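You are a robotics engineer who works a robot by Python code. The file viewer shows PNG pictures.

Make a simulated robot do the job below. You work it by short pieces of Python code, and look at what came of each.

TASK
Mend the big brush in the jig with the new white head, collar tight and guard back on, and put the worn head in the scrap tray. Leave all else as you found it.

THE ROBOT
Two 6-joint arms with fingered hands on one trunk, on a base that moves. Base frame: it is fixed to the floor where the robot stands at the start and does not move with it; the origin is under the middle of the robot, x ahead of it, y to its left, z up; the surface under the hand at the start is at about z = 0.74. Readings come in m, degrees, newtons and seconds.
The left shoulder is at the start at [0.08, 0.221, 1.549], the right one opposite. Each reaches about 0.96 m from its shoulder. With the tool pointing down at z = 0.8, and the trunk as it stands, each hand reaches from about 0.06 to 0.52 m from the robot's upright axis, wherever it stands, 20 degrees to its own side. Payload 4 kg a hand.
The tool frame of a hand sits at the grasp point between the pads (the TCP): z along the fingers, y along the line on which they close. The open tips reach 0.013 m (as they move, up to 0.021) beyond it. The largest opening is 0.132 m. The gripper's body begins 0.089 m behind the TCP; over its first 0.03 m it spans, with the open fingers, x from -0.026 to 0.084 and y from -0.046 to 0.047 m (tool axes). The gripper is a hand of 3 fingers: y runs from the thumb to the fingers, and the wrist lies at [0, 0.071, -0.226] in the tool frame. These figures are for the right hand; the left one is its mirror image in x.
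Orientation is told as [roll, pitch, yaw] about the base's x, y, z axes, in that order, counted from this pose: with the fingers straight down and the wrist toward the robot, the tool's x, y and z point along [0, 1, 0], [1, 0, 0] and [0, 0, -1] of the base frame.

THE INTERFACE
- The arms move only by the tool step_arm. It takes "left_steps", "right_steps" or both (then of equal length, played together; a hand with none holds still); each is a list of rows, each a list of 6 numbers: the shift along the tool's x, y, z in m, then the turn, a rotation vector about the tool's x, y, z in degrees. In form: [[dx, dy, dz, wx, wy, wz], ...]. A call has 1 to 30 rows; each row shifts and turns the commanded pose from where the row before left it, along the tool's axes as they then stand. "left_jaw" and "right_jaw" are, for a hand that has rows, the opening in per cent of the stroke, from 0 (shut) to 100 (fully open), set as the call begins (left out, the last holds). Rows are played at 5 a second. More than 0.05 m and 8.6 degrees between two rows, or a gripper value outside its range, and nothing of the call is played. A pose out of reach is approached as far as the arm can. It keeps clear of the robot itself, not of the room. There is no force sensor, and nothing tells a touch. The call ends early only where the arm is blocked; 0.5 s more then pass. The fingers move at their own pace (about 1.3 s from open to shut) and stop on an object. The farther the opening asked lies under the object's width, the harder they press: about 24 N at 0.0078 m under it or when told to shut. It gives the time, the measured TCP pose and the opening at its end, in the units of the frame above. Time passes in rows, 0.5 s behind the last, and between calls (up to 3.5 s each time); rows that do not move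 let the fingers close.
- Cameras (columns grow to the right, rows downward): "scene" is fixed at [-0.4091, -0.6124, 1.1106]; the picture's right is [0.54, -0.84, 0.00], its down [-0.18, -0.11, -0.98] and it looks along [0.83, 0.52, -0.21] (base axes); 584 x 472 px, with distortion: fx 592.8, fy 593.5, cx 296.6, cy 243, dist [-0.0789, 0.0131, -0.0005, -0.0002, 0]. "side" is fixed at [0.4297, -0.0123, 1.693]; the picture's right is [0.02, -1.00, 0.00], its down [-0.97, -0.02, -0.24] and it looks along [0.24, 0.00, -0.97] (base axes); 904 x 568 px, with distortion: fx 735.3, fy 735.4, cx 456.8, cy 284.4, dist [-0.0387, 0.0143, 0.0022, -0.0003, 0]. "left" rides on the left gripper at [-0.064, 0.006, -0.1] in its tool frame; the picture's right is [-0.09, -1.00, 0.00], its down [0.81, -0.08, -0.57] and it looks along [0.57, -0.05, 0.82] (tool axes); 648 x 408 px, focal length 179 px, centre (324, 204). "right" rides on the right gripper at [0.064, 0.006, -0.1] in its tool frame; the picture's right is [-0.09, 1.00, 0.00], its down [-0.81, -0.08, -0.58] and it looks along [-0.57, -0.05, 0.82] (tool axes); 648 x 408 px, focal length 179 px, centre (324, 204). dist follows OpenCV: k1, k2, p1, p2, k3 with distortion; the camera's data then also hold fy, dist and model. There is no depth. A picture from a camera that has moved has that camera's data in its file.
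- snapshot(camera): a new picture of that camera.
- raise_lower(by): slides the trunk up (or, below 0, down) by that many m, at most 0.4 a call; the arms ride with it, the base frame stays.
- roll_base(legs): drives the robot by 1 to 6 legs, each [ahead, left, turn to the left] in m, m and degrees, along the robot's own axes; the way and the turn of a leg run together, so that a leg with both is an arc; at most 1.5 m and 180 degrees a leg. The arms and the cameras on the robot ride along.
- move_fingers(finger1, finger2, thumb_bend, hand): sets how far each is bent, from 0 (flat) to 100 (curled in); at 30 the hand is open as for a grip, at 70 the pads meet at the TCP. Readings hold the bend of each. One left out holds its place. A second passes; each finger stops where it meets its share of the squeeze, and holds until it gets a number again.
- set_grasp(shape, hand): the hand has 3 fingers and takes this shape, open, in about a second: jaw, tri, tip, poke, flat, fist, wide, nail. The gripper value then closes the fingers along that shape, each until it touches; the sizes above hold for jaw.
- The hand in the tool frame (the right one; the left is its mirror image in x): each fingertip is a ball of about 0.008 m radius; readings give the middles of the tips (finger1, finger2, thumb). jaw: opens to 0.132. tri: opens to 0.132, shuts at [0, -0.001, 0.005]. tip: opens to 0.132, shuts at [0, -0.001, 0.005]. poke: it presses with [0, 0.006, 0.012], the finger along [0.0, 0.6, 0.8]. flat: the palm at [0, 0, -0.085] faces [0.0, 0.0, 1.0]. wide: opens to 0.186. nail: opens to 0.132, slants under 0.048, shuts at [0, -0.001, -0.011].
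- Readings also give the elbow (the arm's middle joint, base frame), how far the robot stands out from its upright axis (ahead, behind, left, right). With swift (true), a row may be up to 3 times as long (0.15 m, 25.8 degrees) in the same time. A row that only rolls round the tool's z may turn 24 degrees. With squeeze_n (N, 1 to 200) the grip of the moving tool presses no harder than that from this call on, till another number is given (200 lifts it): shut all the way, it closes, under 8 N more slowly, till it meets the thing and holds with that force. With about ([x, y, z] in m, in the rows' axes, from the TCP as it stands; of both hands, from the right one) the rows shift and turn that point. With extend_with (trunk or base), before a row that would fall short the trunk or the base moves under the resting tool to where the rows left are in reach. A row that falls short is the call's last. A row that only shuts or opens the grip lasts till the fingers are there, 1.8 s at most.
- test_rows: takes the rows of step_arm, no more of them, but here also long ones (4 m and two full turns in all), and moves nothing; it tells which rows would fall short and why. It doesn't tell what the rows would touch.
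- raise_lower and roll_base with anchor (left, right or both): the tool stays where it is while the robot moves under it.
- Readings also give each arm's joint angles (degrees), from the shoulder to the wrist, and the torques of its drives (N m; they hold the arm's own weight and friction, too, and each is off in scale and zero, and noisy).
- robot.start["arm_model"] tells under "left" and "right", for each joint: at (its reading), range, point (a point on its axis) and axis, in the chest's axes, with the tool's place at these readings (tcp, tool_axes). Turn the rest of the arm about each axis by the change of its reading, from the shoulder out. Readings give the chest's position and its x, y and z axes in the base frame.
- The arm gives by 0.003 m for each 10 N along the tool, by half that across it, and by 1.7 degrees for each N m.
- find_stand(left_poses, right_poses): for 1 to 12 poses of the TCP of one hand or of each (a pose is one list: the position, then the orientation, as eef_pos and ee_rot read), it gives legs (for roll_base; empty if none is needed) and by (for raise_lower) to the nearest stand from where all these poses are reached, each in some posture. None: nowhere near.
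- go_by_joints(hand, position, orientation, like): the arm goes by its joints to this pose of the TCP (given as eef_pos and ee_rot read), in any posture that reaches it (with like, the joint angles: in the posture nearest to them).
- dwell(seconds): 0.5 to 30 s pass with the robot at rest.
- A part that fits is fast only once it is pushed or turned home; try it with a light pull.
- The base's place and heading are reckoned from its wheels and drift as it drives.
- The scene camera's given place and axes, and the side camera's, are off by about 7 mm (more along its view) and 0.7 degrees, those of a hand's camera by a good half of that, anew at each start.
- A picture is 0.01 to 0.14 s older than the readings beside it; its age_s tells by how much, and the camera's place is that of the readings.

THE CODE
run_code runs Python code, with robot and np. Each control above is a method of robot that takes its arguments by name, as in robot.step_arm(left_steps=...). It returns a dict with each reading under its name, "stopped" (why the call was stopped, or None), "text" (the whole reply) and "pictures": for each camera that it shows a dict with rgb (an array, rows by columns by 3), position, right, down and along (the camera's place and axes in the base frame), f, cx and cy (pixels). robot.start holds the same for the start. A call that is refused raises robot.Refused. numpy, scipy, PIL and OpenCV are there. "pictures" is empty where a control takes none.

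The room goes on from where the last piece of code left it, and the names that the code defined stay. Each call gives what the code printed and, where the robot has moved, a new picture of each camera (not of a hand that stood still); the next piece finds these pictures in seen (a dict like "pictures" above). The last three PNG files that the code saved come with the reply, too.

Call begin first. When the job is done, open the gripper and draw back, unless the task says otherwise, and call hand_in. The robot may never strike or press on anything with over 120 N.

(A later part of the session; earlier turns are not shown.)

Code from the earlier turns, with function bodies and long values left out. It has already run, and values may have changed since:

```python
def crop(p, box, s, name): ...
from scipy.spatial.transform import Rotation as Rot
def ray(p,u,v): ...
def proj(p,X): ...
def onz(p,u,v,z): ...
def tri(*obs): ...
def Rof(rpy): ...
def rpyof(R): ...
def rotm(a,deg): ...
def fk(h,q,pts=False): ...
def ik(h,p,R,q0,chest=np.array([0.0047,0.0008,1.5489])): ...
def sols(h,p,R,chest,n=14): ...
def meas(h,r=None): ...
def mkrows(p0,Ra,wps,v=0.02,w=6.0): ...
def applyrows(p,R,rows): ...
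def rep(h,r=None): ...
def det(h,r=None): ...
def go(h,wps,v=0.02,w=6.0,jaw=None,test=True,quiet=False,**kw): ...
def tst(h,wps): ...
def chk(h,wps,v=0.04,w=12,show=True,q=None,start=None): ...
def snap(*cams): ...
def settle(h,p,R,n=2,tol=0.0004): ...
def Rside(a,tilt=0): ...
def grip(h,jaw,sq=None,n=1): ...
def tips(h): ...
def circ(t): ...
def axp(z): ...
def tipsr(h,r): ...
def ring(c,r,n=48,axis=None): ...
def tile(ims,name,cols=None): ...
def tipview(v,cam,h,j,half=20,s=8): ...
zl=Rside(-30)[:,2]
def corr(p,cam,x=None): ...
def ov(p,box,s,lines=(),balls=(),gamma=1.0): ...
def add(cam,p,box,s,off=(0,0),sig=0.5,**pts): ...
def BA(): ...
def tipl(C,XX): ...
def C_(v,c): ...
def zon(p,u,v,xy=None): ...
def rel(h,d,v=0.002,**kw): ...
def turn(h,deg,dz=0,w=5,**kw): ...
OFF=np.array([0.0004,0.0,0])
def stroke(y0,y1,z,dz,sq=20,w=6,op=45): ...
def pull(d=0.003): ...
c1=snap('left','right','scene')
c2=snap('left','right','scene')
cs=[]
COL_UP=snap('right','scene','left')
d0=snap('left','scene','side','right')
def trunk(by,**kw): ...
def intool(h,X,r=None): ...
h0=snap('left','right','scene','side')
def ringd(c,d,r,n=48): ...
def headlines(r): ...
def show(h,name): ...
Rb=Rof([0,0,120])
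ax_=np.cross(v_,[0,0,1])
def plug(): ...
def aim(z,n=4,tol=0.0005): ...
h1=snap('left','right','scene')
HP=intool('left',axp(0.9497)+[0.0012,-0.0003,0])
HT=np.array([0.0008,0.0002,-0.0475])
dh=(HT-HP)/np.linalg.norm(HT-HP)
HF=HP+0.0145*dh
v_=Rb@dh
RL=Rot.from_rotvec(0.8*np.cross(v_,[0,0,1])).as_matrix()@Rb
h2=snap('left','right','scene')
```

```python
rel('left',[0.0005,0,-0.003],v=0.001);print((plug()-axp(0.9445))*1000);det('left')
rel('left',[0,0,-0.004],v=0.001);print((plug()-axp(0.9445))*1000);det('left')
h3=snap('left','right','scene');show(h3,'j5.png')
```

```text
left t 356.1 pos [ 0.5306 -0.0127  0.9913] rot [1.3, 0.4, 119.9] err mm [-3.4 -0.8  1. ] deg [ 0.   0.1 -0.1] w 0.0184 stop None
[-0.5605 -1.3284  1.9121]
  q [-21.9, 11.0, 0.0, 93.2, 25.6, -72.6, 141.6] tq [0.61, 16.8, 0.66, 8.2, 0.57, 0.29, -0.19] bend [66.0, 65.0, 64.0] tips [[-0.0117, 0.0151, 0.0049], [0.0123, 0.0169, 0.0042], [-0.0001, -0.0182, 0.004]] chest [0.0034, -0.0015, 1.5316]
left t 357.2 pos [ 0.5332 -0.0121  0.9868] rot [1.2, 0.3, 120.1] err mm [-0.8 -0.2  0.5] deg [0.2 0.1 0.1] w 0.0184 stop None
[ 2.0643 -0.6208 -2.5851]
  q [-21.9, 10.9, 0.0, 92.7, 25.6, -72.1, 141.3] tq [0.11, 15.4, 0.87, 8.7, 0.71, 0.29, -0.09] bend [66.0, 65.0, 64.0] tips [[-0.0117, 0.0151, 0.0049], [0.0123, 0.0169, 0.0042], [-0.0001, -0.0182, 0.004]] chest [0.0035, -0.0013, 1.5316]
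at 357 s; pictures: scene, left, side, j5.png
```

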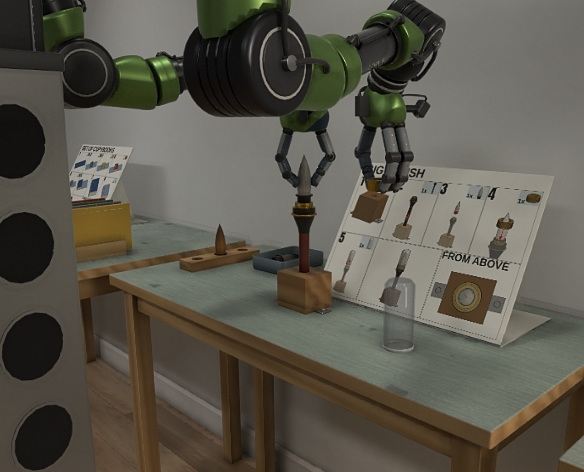

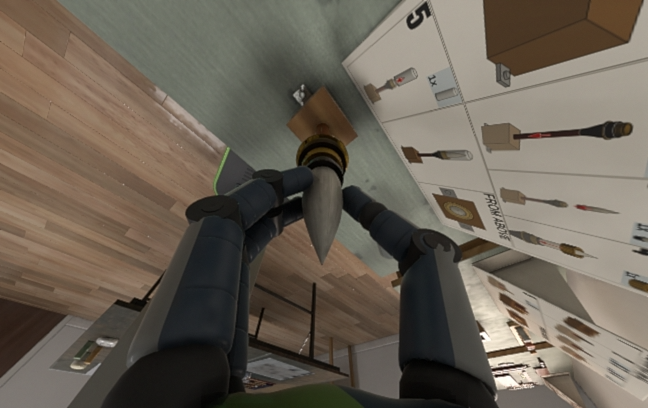

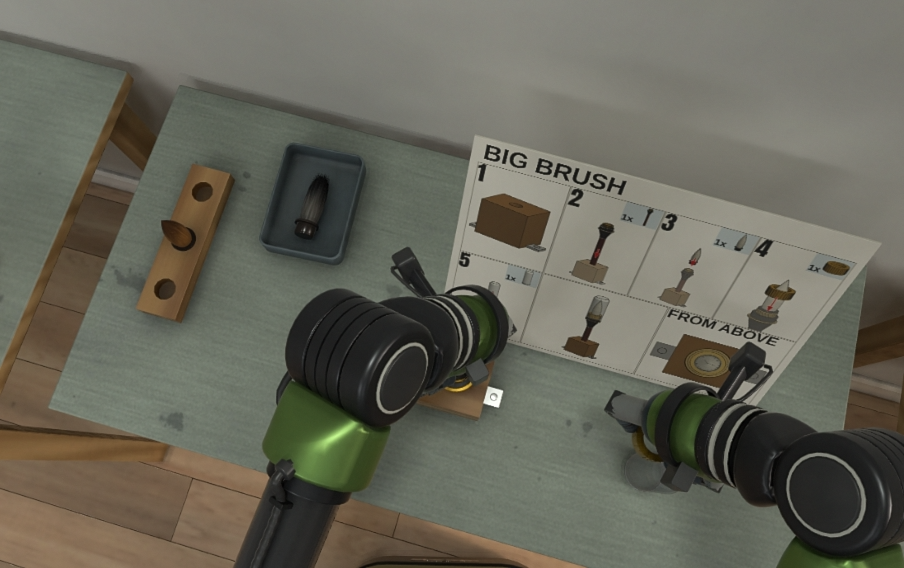

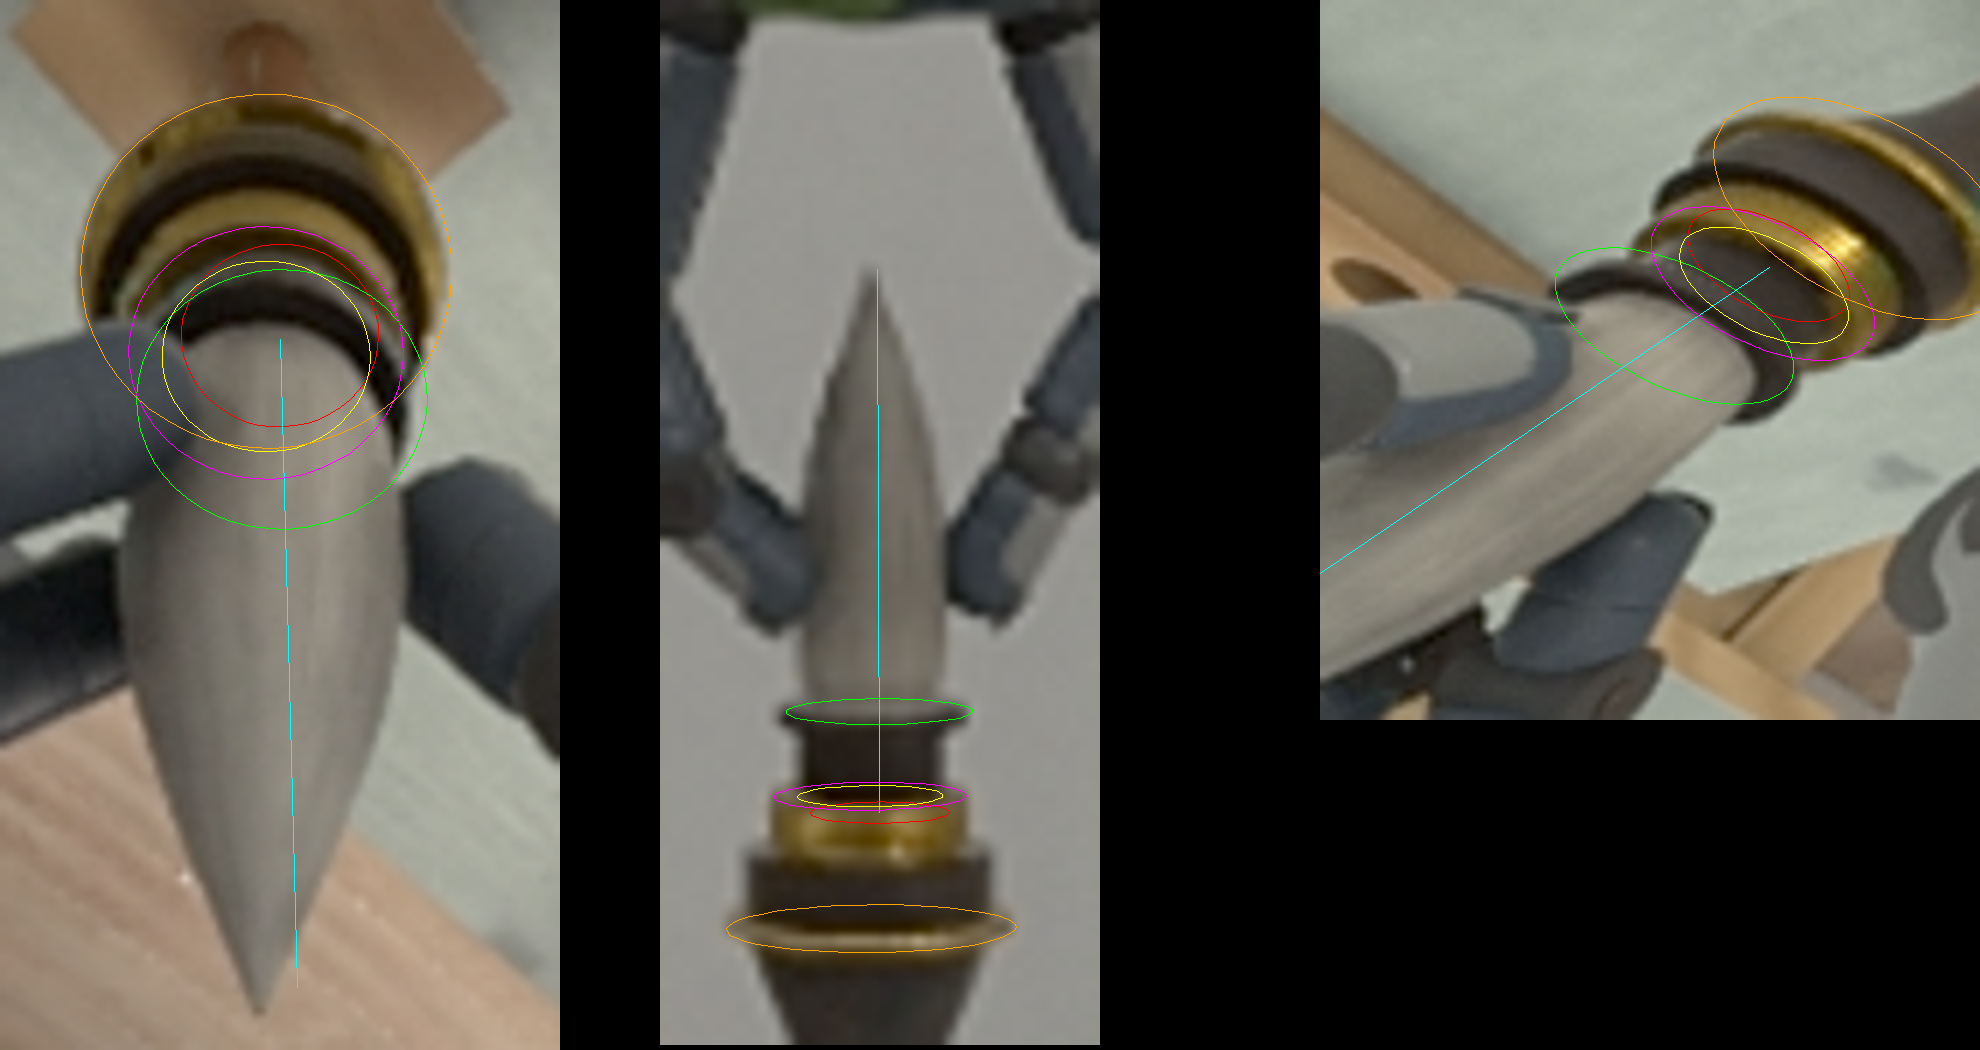

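```python
rel('left',[-0.0003,0.0003,-0.009],v=0.001);det('left')
h4=snap('left','right','scene')
for i in range(3):
    rel('left',[0,0,-0.002],v=0.001);det('left')
h5=snap('left','right','scene');show(h5,'j6.png')
tile([ov(C_(h,'scene'),(285,150,325,225),11,gamma=0.7) for h in (h3,h4,h5)]+[ov(d0['scene'],(285,150,325,225),11,gamma=0.7)],'j7.png')
```

```text
left t 359.4 pos [ 0.5306 -0.0124  0.9794] rot [1.2, 0.3, 120.1] err mm [-3.1 -0.8  2.1] deg [0.2 0.1 0.1] w 0.0184 stop None
  q [-21.9, 10.8, 0.0, 91.5, 25.8, -70.8, 140.6] tq [0.48, 15.42, 0.64, 8.06, 0.92, 0.31, -0.08] bend [66.0, 65.0, 64.0] tips [[-0.0128, 0.0161, 0.0054], [0.0123, 0.0169, 0.0042], [-0.0001, -0.0182, 0.004]] chest [0.0034, -0.0012, 1.5316]
left t 360.0 pos [ 0.5311 -0.0131  0.9771] rot [1.2, 0.3, 120.1] err mm [-2.6 -1.5  1.8] deg [0.2 0.1 0.1] w 0.0184 stop None
  q [-22.0, 10.7, 0.0, 91.1, 25.9, -70.5, 140.5] tq [-0.77, 16.45, 0.68, 8.13, 0.89, 0.32, 0.03] bend [66.0, 65.0, 64.0] tips [[-0.0128, 0.0161, 0.0054], [0.0123, 0.0169, 0.0042], [-0.0001, -0.0182, 0.004]] chest [0.0035, -0.0012, 1.5316]
left t 360.5 pos [ 0.5311 -0.013   0.9768] rot [1.1, 0.4, 120.0] err mm [-2.6 -1.4  3.5] deg [ 0.1 -0.1 -0. ] w 0.0184 stop None
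  q [-22.0, 10.7, 0.0, 91.1, 25.9, -70.4, 140.4] tq [-0.03, 14.35, 0.79, 7.36, 1.09, 0.2, 0.01] bend [66.0, 65.0, 64.0] tips [[-0.0128, 0.0161, 0.0054], [0.0123, 0.0169, 0.0042], [-0.0001, -0.0182, 0.004]] chest [0.0034, -0.0012, 1.5316]
left t 361.1 pos [ 0.5327 -0.012   0.975 ] rot [1.1, 0.4, 120.0] err mm [-1.  -0.4  3.7] deg [ 0.1 -0.1 -0. ] w 0.0189 stop None
  q [-21.9, 10.7, 0.0, 90.9, 26.0, -70.2, 140.3] tq [-0.01, 13.31, 0.89, 6.01, 0.87, 0.04, -0.01] bend [66.0, 65.0, 64.0] tips [[-0.0128, 0.0161, 0.0054], [0.0123, 0.0169, 0.0042], [-0.0001, -0.0182, 0.004]] chest [0.003, -0.0012, 1.5316]
at 361 s; pictures: scene, left, side, j6.png, j7.png
```

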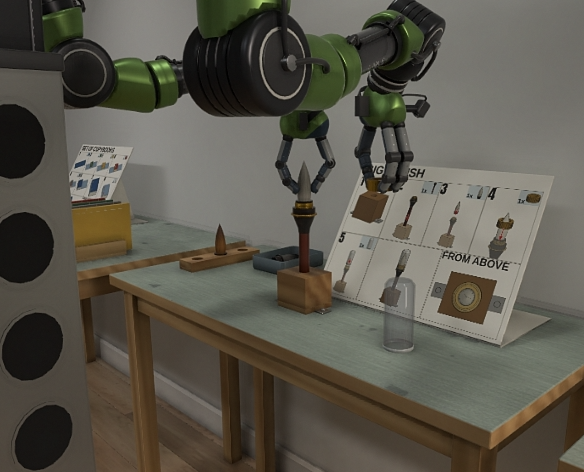

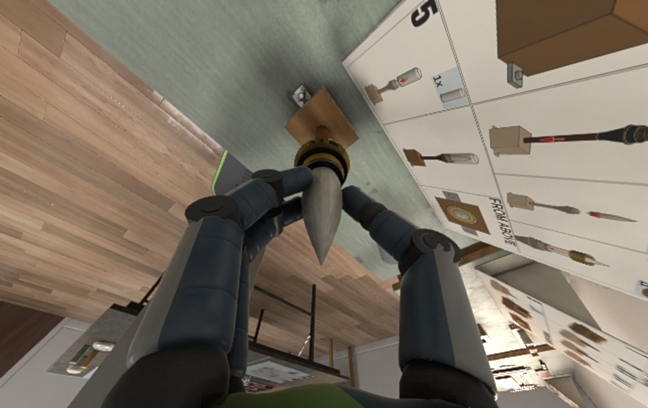

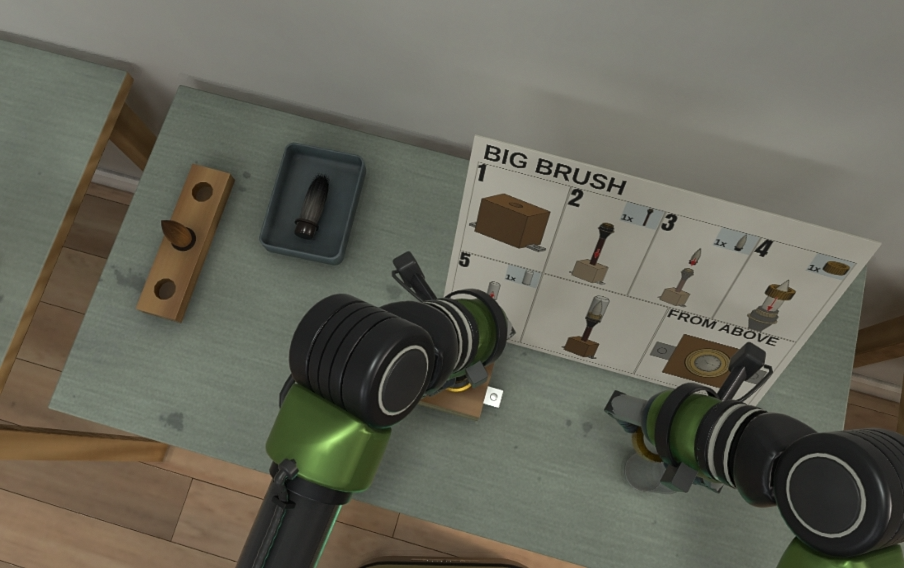

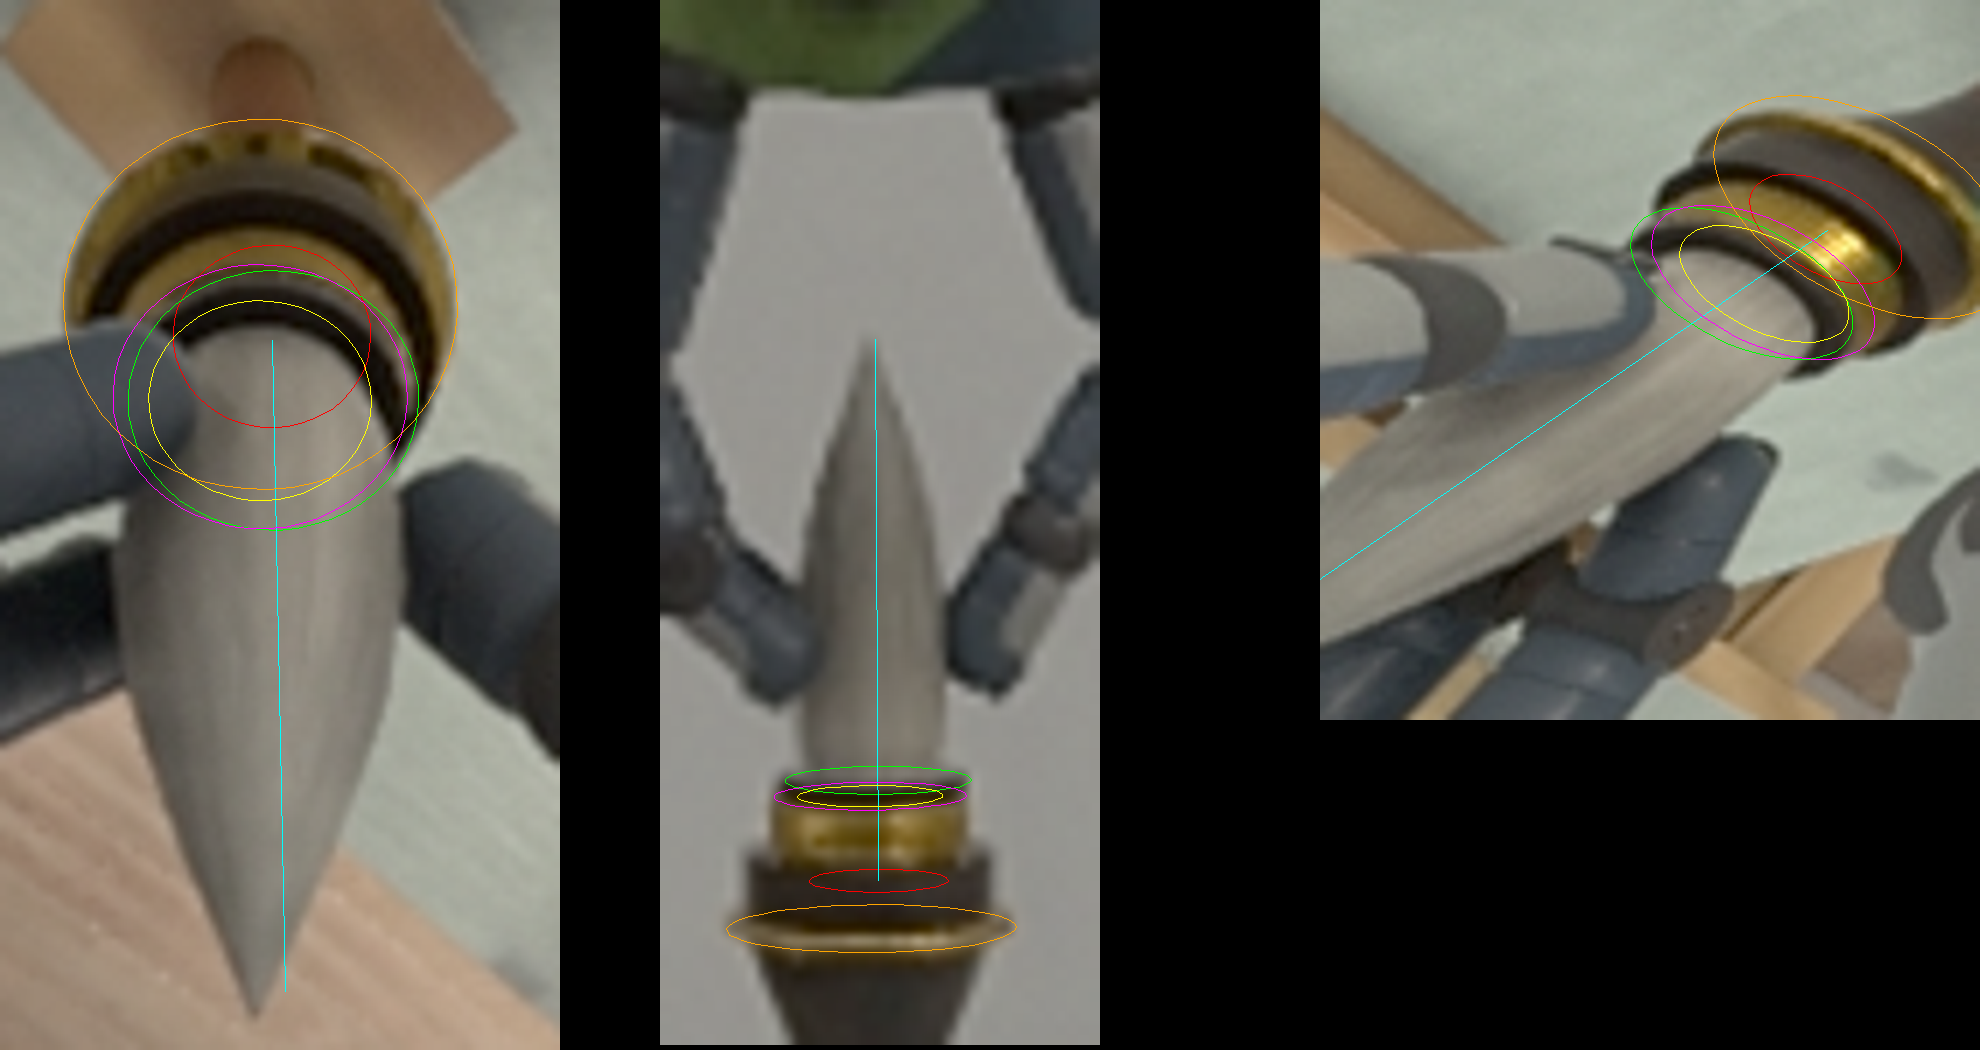

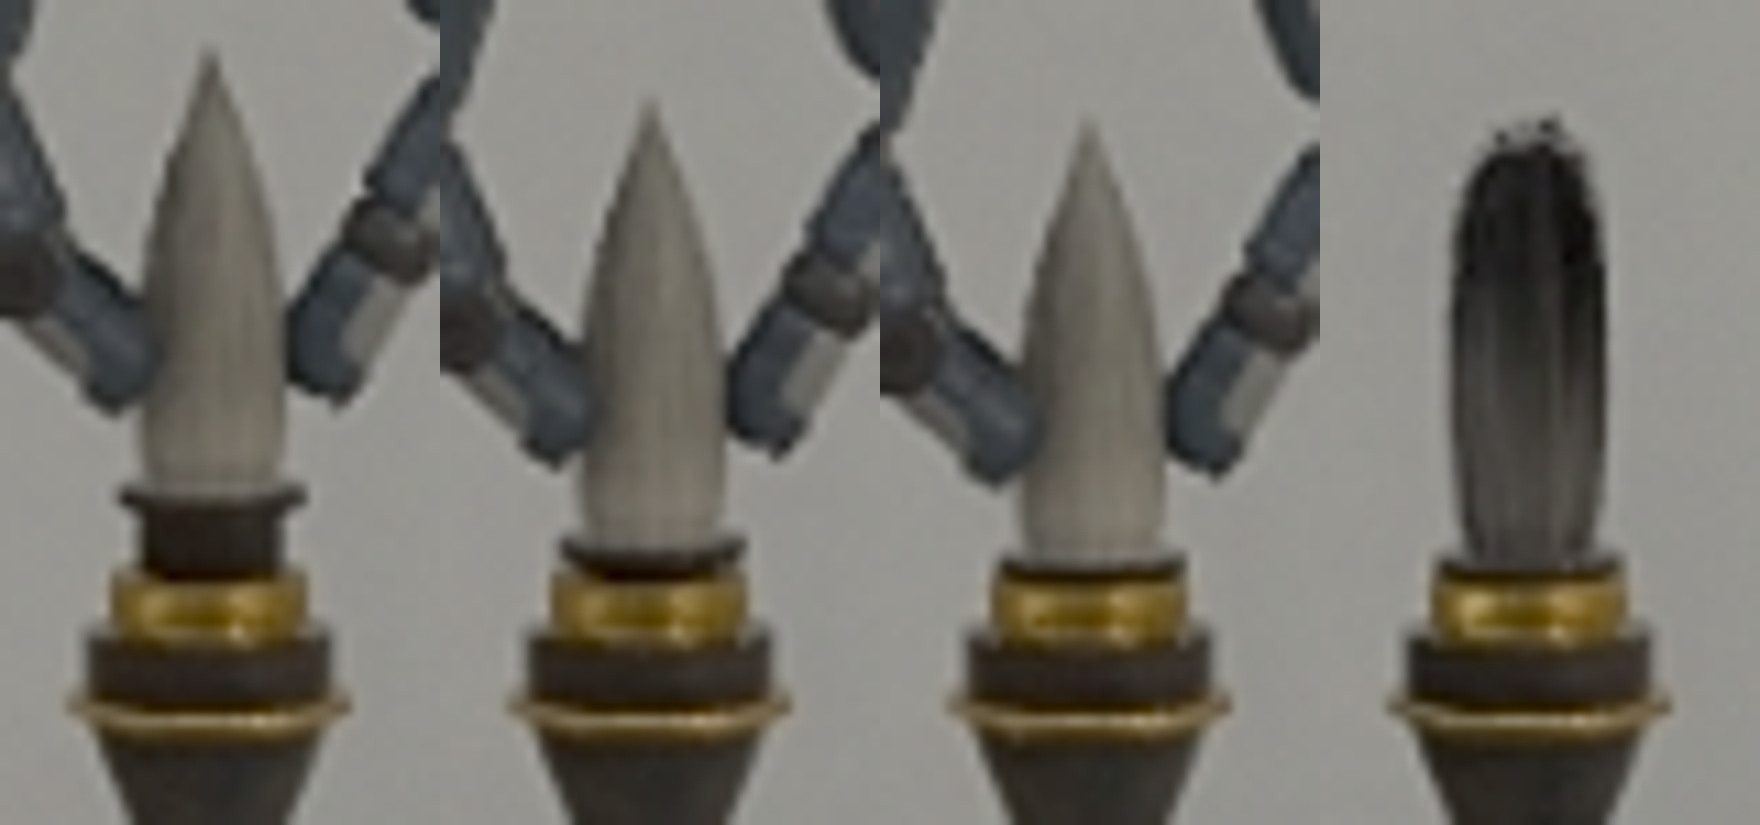

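```python
rel('left',[0,0,0.002],v=0.001)
grip('left',50,n=3)
rel('left',[0,0,0.085],v=0.01)
wp=[([0.50,0.14,1.05],Rside(0,60)),([0.45,0.13,1.0],Rside(-30,10)),(axp(0.93)-0.09*zl,Rside(-30)),(axp(0.905)-0.028*zl,Rside(-30))]
chk('left',wp,v=0.08,w=20);tst('left',wp)
go('left',wp[:2],v=0.02)
go('left',wp[2:],v=0.012,jaw=100);det('left')
k0=snap('left','scene','side','right')
tile([ov(d0['left'],(270,0,400,190),6,gamma=0.7),ov(k0['left'],(270,0,400,190),6,gamma=0.7)],'k1.png')
tile([ov(a['right'],(270,140,370,235),6,gamma=0.6) for a in (COL_UP,k0)],'k2.png')
```

```text
left t 361.8 pos [ 0.5328 -0.012   0.9751] rot [1.2, 0.4, 120.0] err mm [-0.9 -0.4  1.8] deg [ 0.1  0.  -0. ] w 0.0189 stop None
left t 366.0 pos [ 0.5317 -0.0139  1.0583] rot [1.2, 0.4, 120.0] err mm [-2.  -2.3  0. ] deg [ 0.1  0.  -0. ] w 0.0657 stop None
[0.522 0.039 1.056] [ -9.   2. 110.] [-17.   6. 110.  28. -82. 128.] 0.0
[0.511 0.089 1.053] [-20.   2. 100.] [-11.  -2. 117.  33. -82. 109.] 0.0
[0.5  0.14 1.05] [-30.   0.  90.] [ -1. -10. 121.  40. -83.  86.] 0.0
[0.483 0.137 1.033] [-47.   3.  80.] [  5. -19. 119.  55. -74.  55.] 0.0
[0.467 0.133 1.017] [-63.   3.  70.] [ 14. -23. 109.  72. -78.  21.] 0.0
[0.45 0.13 1.  ] [-80.  -0.  60.] [ 21. -20.  94.  82. -90.  -9.] 0.0
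[0.452 0.082 0.965] [-85.  -0.  60.] [ 10. -18.  83.  91. -79. -21.] 0.0
[0.453 0.035 0.93 ] [-90.   0.  60.] [ -3. -13.  67. 104. -72. -37.] 0.0
[0.507 0.004 0.905] [-90.   0.  60.] [ -9.  -0.  49. 110. -69. -44.] 0.0
every row is in reach
left fingertips at the last pose, as now bent (base frame): [[0.53, 0.035, 0.917], [0.53, 0.036, 0.893], [0.487, -0.035, 0.905]]
left t 370.1 pos [0.4459 0.1294 1.0007] rot [-80.1, 0.1, 59.7] err mm [-4.1 -0.6  0.7] deg [-0.1 -0.  -0.3] w 0.0657 stop None
left t 373.7 pos [0.5036 0.0017 0.9054] rot [-90.0, 0.1, 59.9] err mm [-3.5 -2.   0.4] deg [-0.1  0.1 -0.1] w 0.1314 stop None
  q [-9.4, -1.2, 0.0, 50.9, 110.0, -68.2, -44.4] tq [0.46, 9.01, 0.74, 5.95, 0.89, -0.48, -0.18] bend [30.0, 30.0, 30.0] tips [[-0.0122, 0.0741, 0.0047], [0.0113, 0.0738, 0.0051], [0.0005, -0.0744, 0.0043]] chest [0.0018, 0.0003, 1.5311]
at 374 s; pictures: scene, left, side, k1.png, k2.png
```

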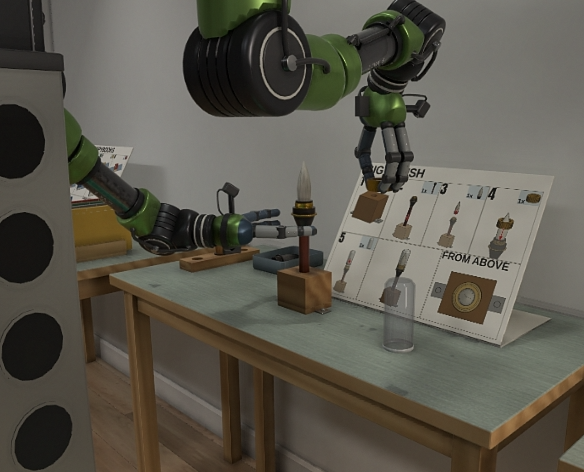

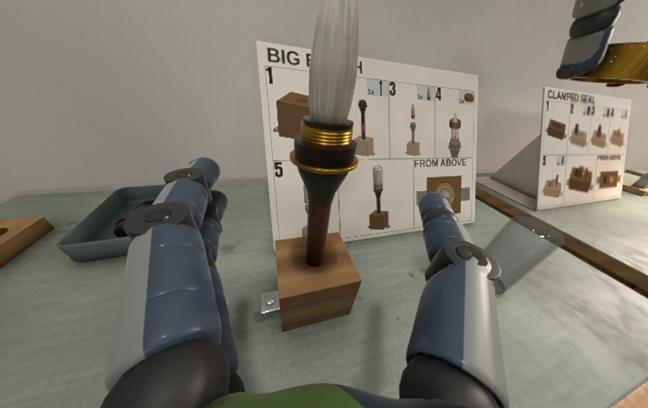

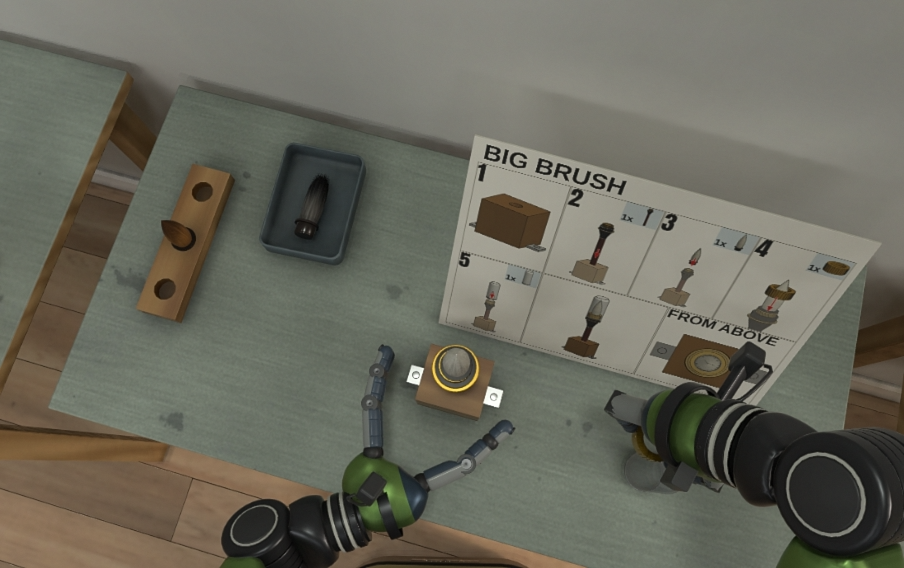

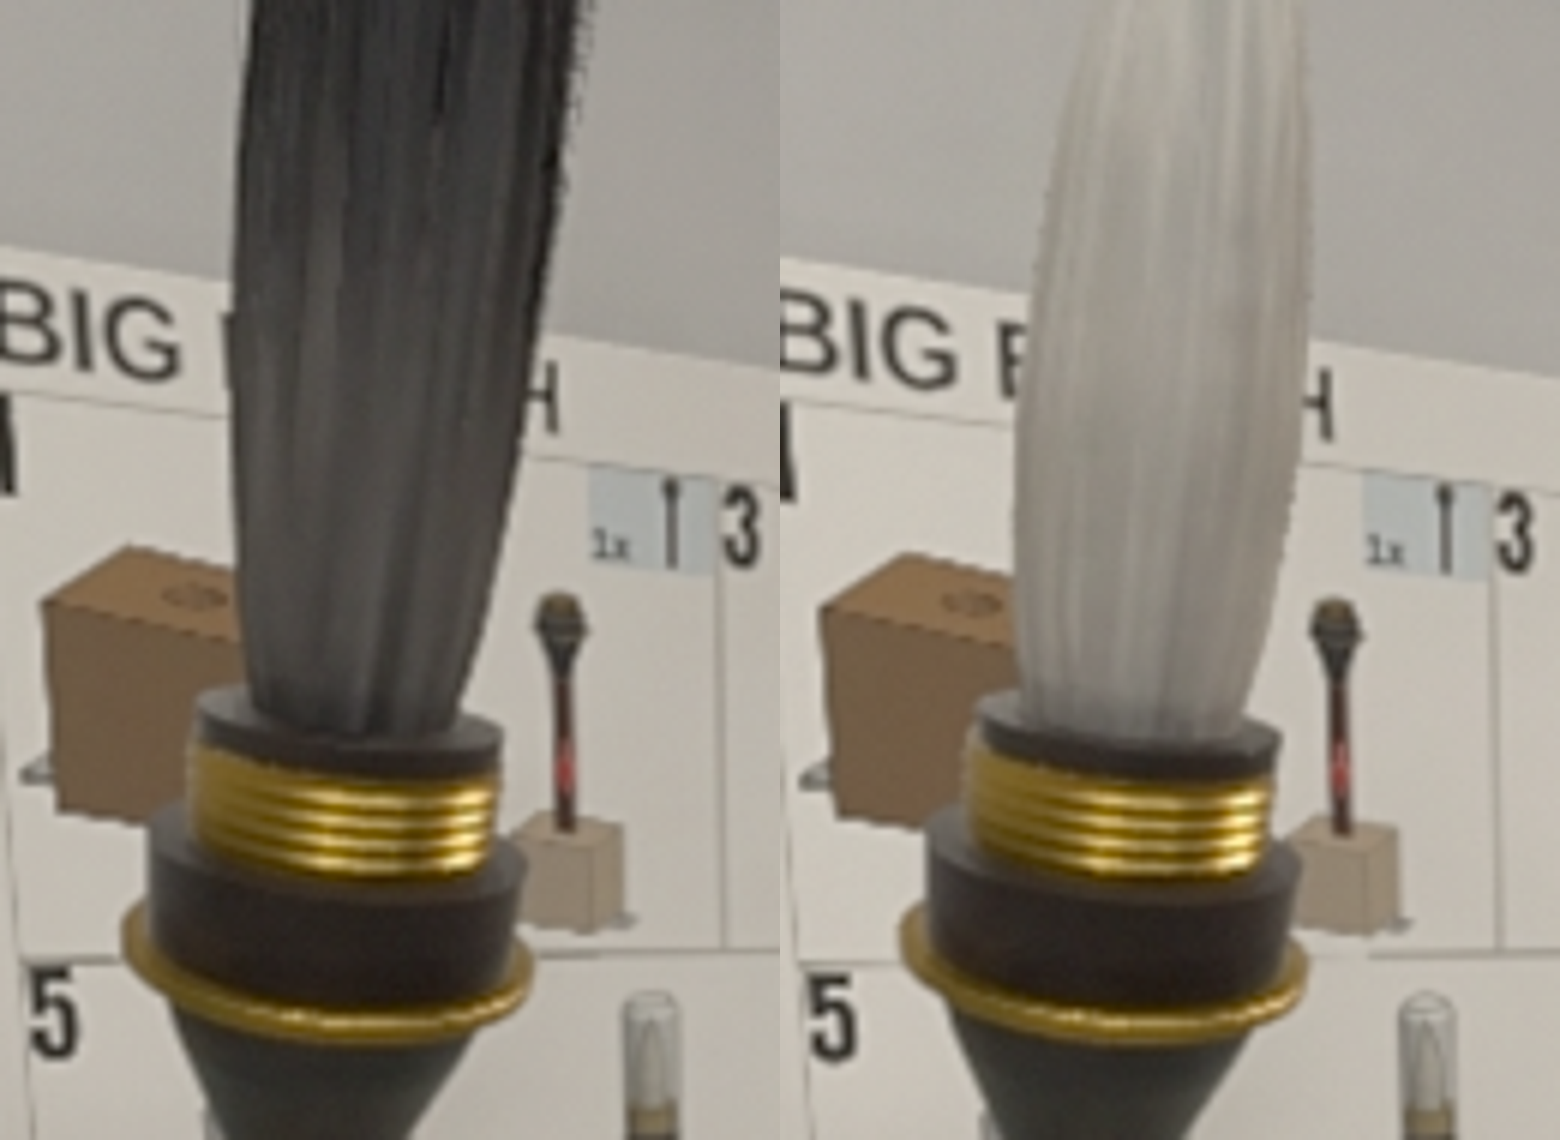

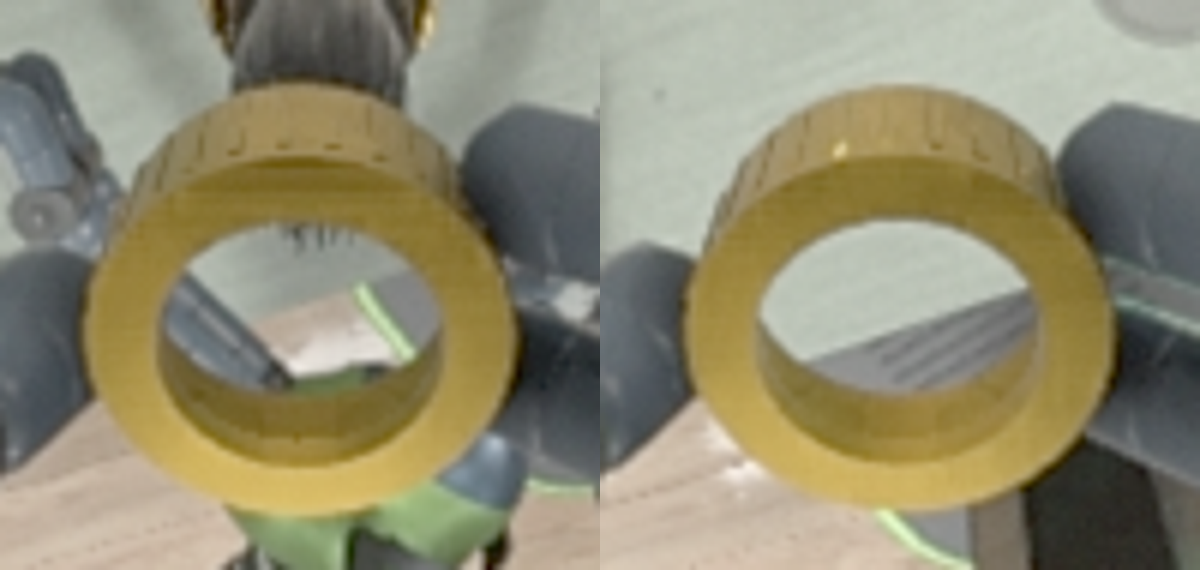

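```python
CO=OFF+np.array([0.0005,0.0002,0])
go('right',[([0.47,-0.17,1.06],[0,0,-120]),(axp(1.06)+CO,[0,0,-120])],v=0.015)
go('right',[(axp(1.0075)+CO,[0,0,-120])],v=0.005);det('right')
m0=snap('left','right','scene')
tile([ov(a['left'],(270,0,410,150),4,gamma=0.7) for a in (cs[1],m0)]+[ov(m0['scene'],(275,140,335,225),7,gamma=0.7)]+[ov(a['right'],(270,120,370,240),5,gamma=0.6) for a in (cs[1],m0)]+[ov(m0['scene'],(275,140,335,225),7,gamma=0.5)],'m1.png',3)
```

```text
right t 377.6 pos [ 0.5296 -0.0095  1.0575] rot [0.3, -0.2, -120.2] err mm [-2.6  0.6 -2.5] deg [-0.3 -0.2 -0.2] w 0.0342 stop None
right t 380.3 pos [ 0.5313 -0.0111  1.005 ] rot [0.3, -0.1, -120.2] err mm [-0.9 -1.  -2.5] deg [-0.2 -0.2 -0.2] w 0.0342 stop None
  q [-20.0, 9.6, 0.0, 97.6, 24.8, -75.6, 140.8] tq [0.57, 9.83, -0.24, 6.08, 0.39, 0.42, -0.15] bend [61.0, 61.0, 58.0] tips [[0.0123, 0.0233, 0.0052], [-0.0121, 0.0213, 0.0045], [-0.0005, -0.03, 0.0043]] chest [0.0026, 0.0001, 1.5308]
at 380 s; pictures: scene, right, side, m1.png
```

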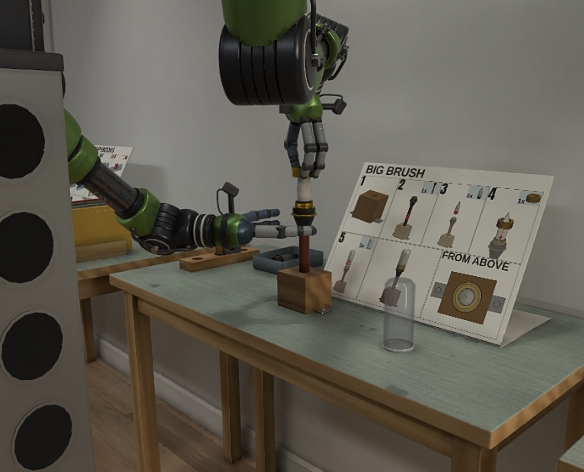

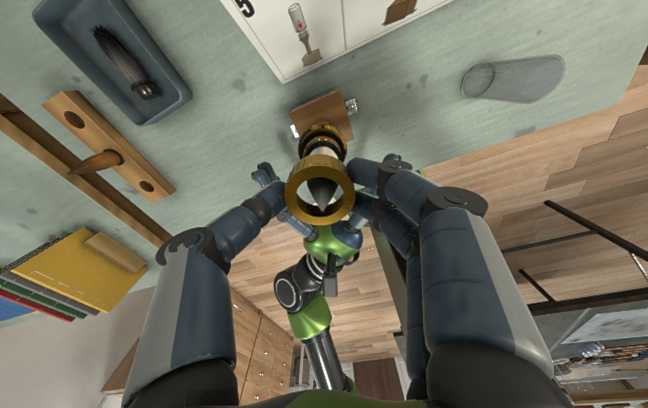

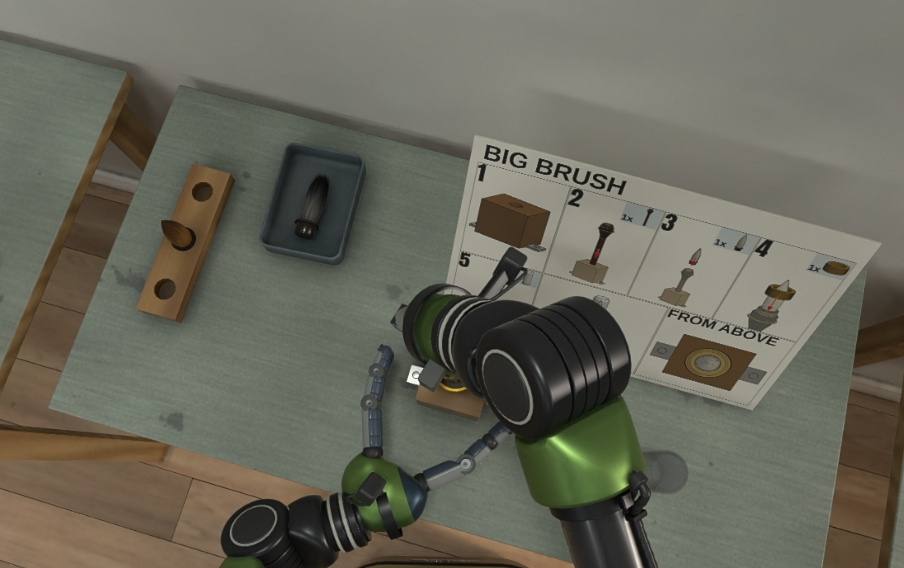

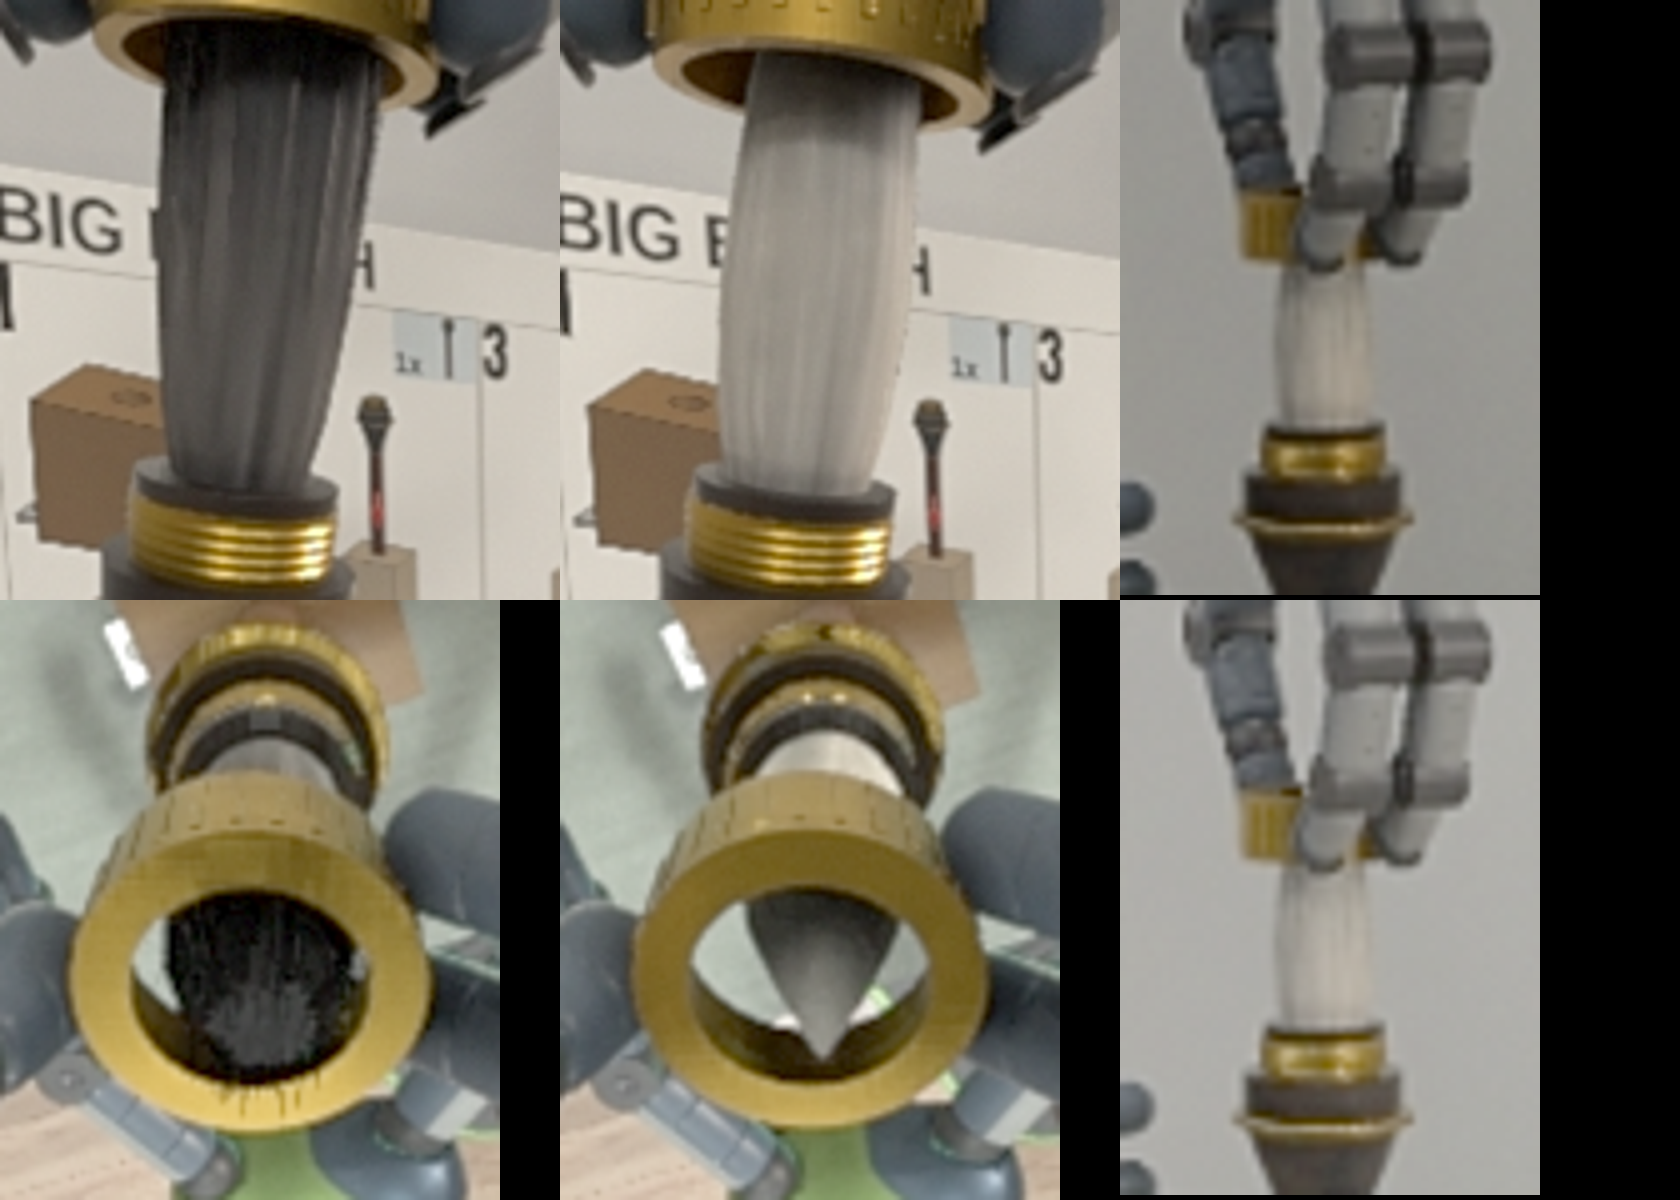

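```python
CO=CO+np.array([-0.0003,-0.0011,0])
go('right',[(axp(1.0)+CO,[0,0,-120]),(axp(0.968)+CO,[0,0,-120])],v=0.003);det('right')
m1=snap('left','right','scene')
tile([ov(a['left'],(270,50,390,180),5,gamma=0.7) for a in (c2,m1)]+[ov(m1['scene'],(275,160,335,225),9,gamma=0.7)]+[ov(a['right'],(270,125,370,235),6,gamma=0.6) for a in (c1,c2,m1)],'m2.png',3)
```

```text
right t 383.5 pos [ 0.5291 -0.0131  0.9662] rot [0.3, -0.1, -120.2] err mm [-2.8 -1.9 -1.8] deg [-0.2 -0.2 -0.2] w 0.0342 stop None
  q [-19.9, 8.7, 0.0, 92.1, 25.7, -69.9, 137.8] tq [0.19, 8.93, -0.31, 6.5, 0.38, 0.36, -0.16] bend [61.0, 61.0, 58.0] tips [[0.0123, 0.0233, 0.0052], [-0.0121, 0.0213, 0.0045], [-0.0005, -0.03, 0.0043]] chest [0.0026, 0.0, 1.5308]
at 384 s; pictures: scene, right, side, m2.png
```

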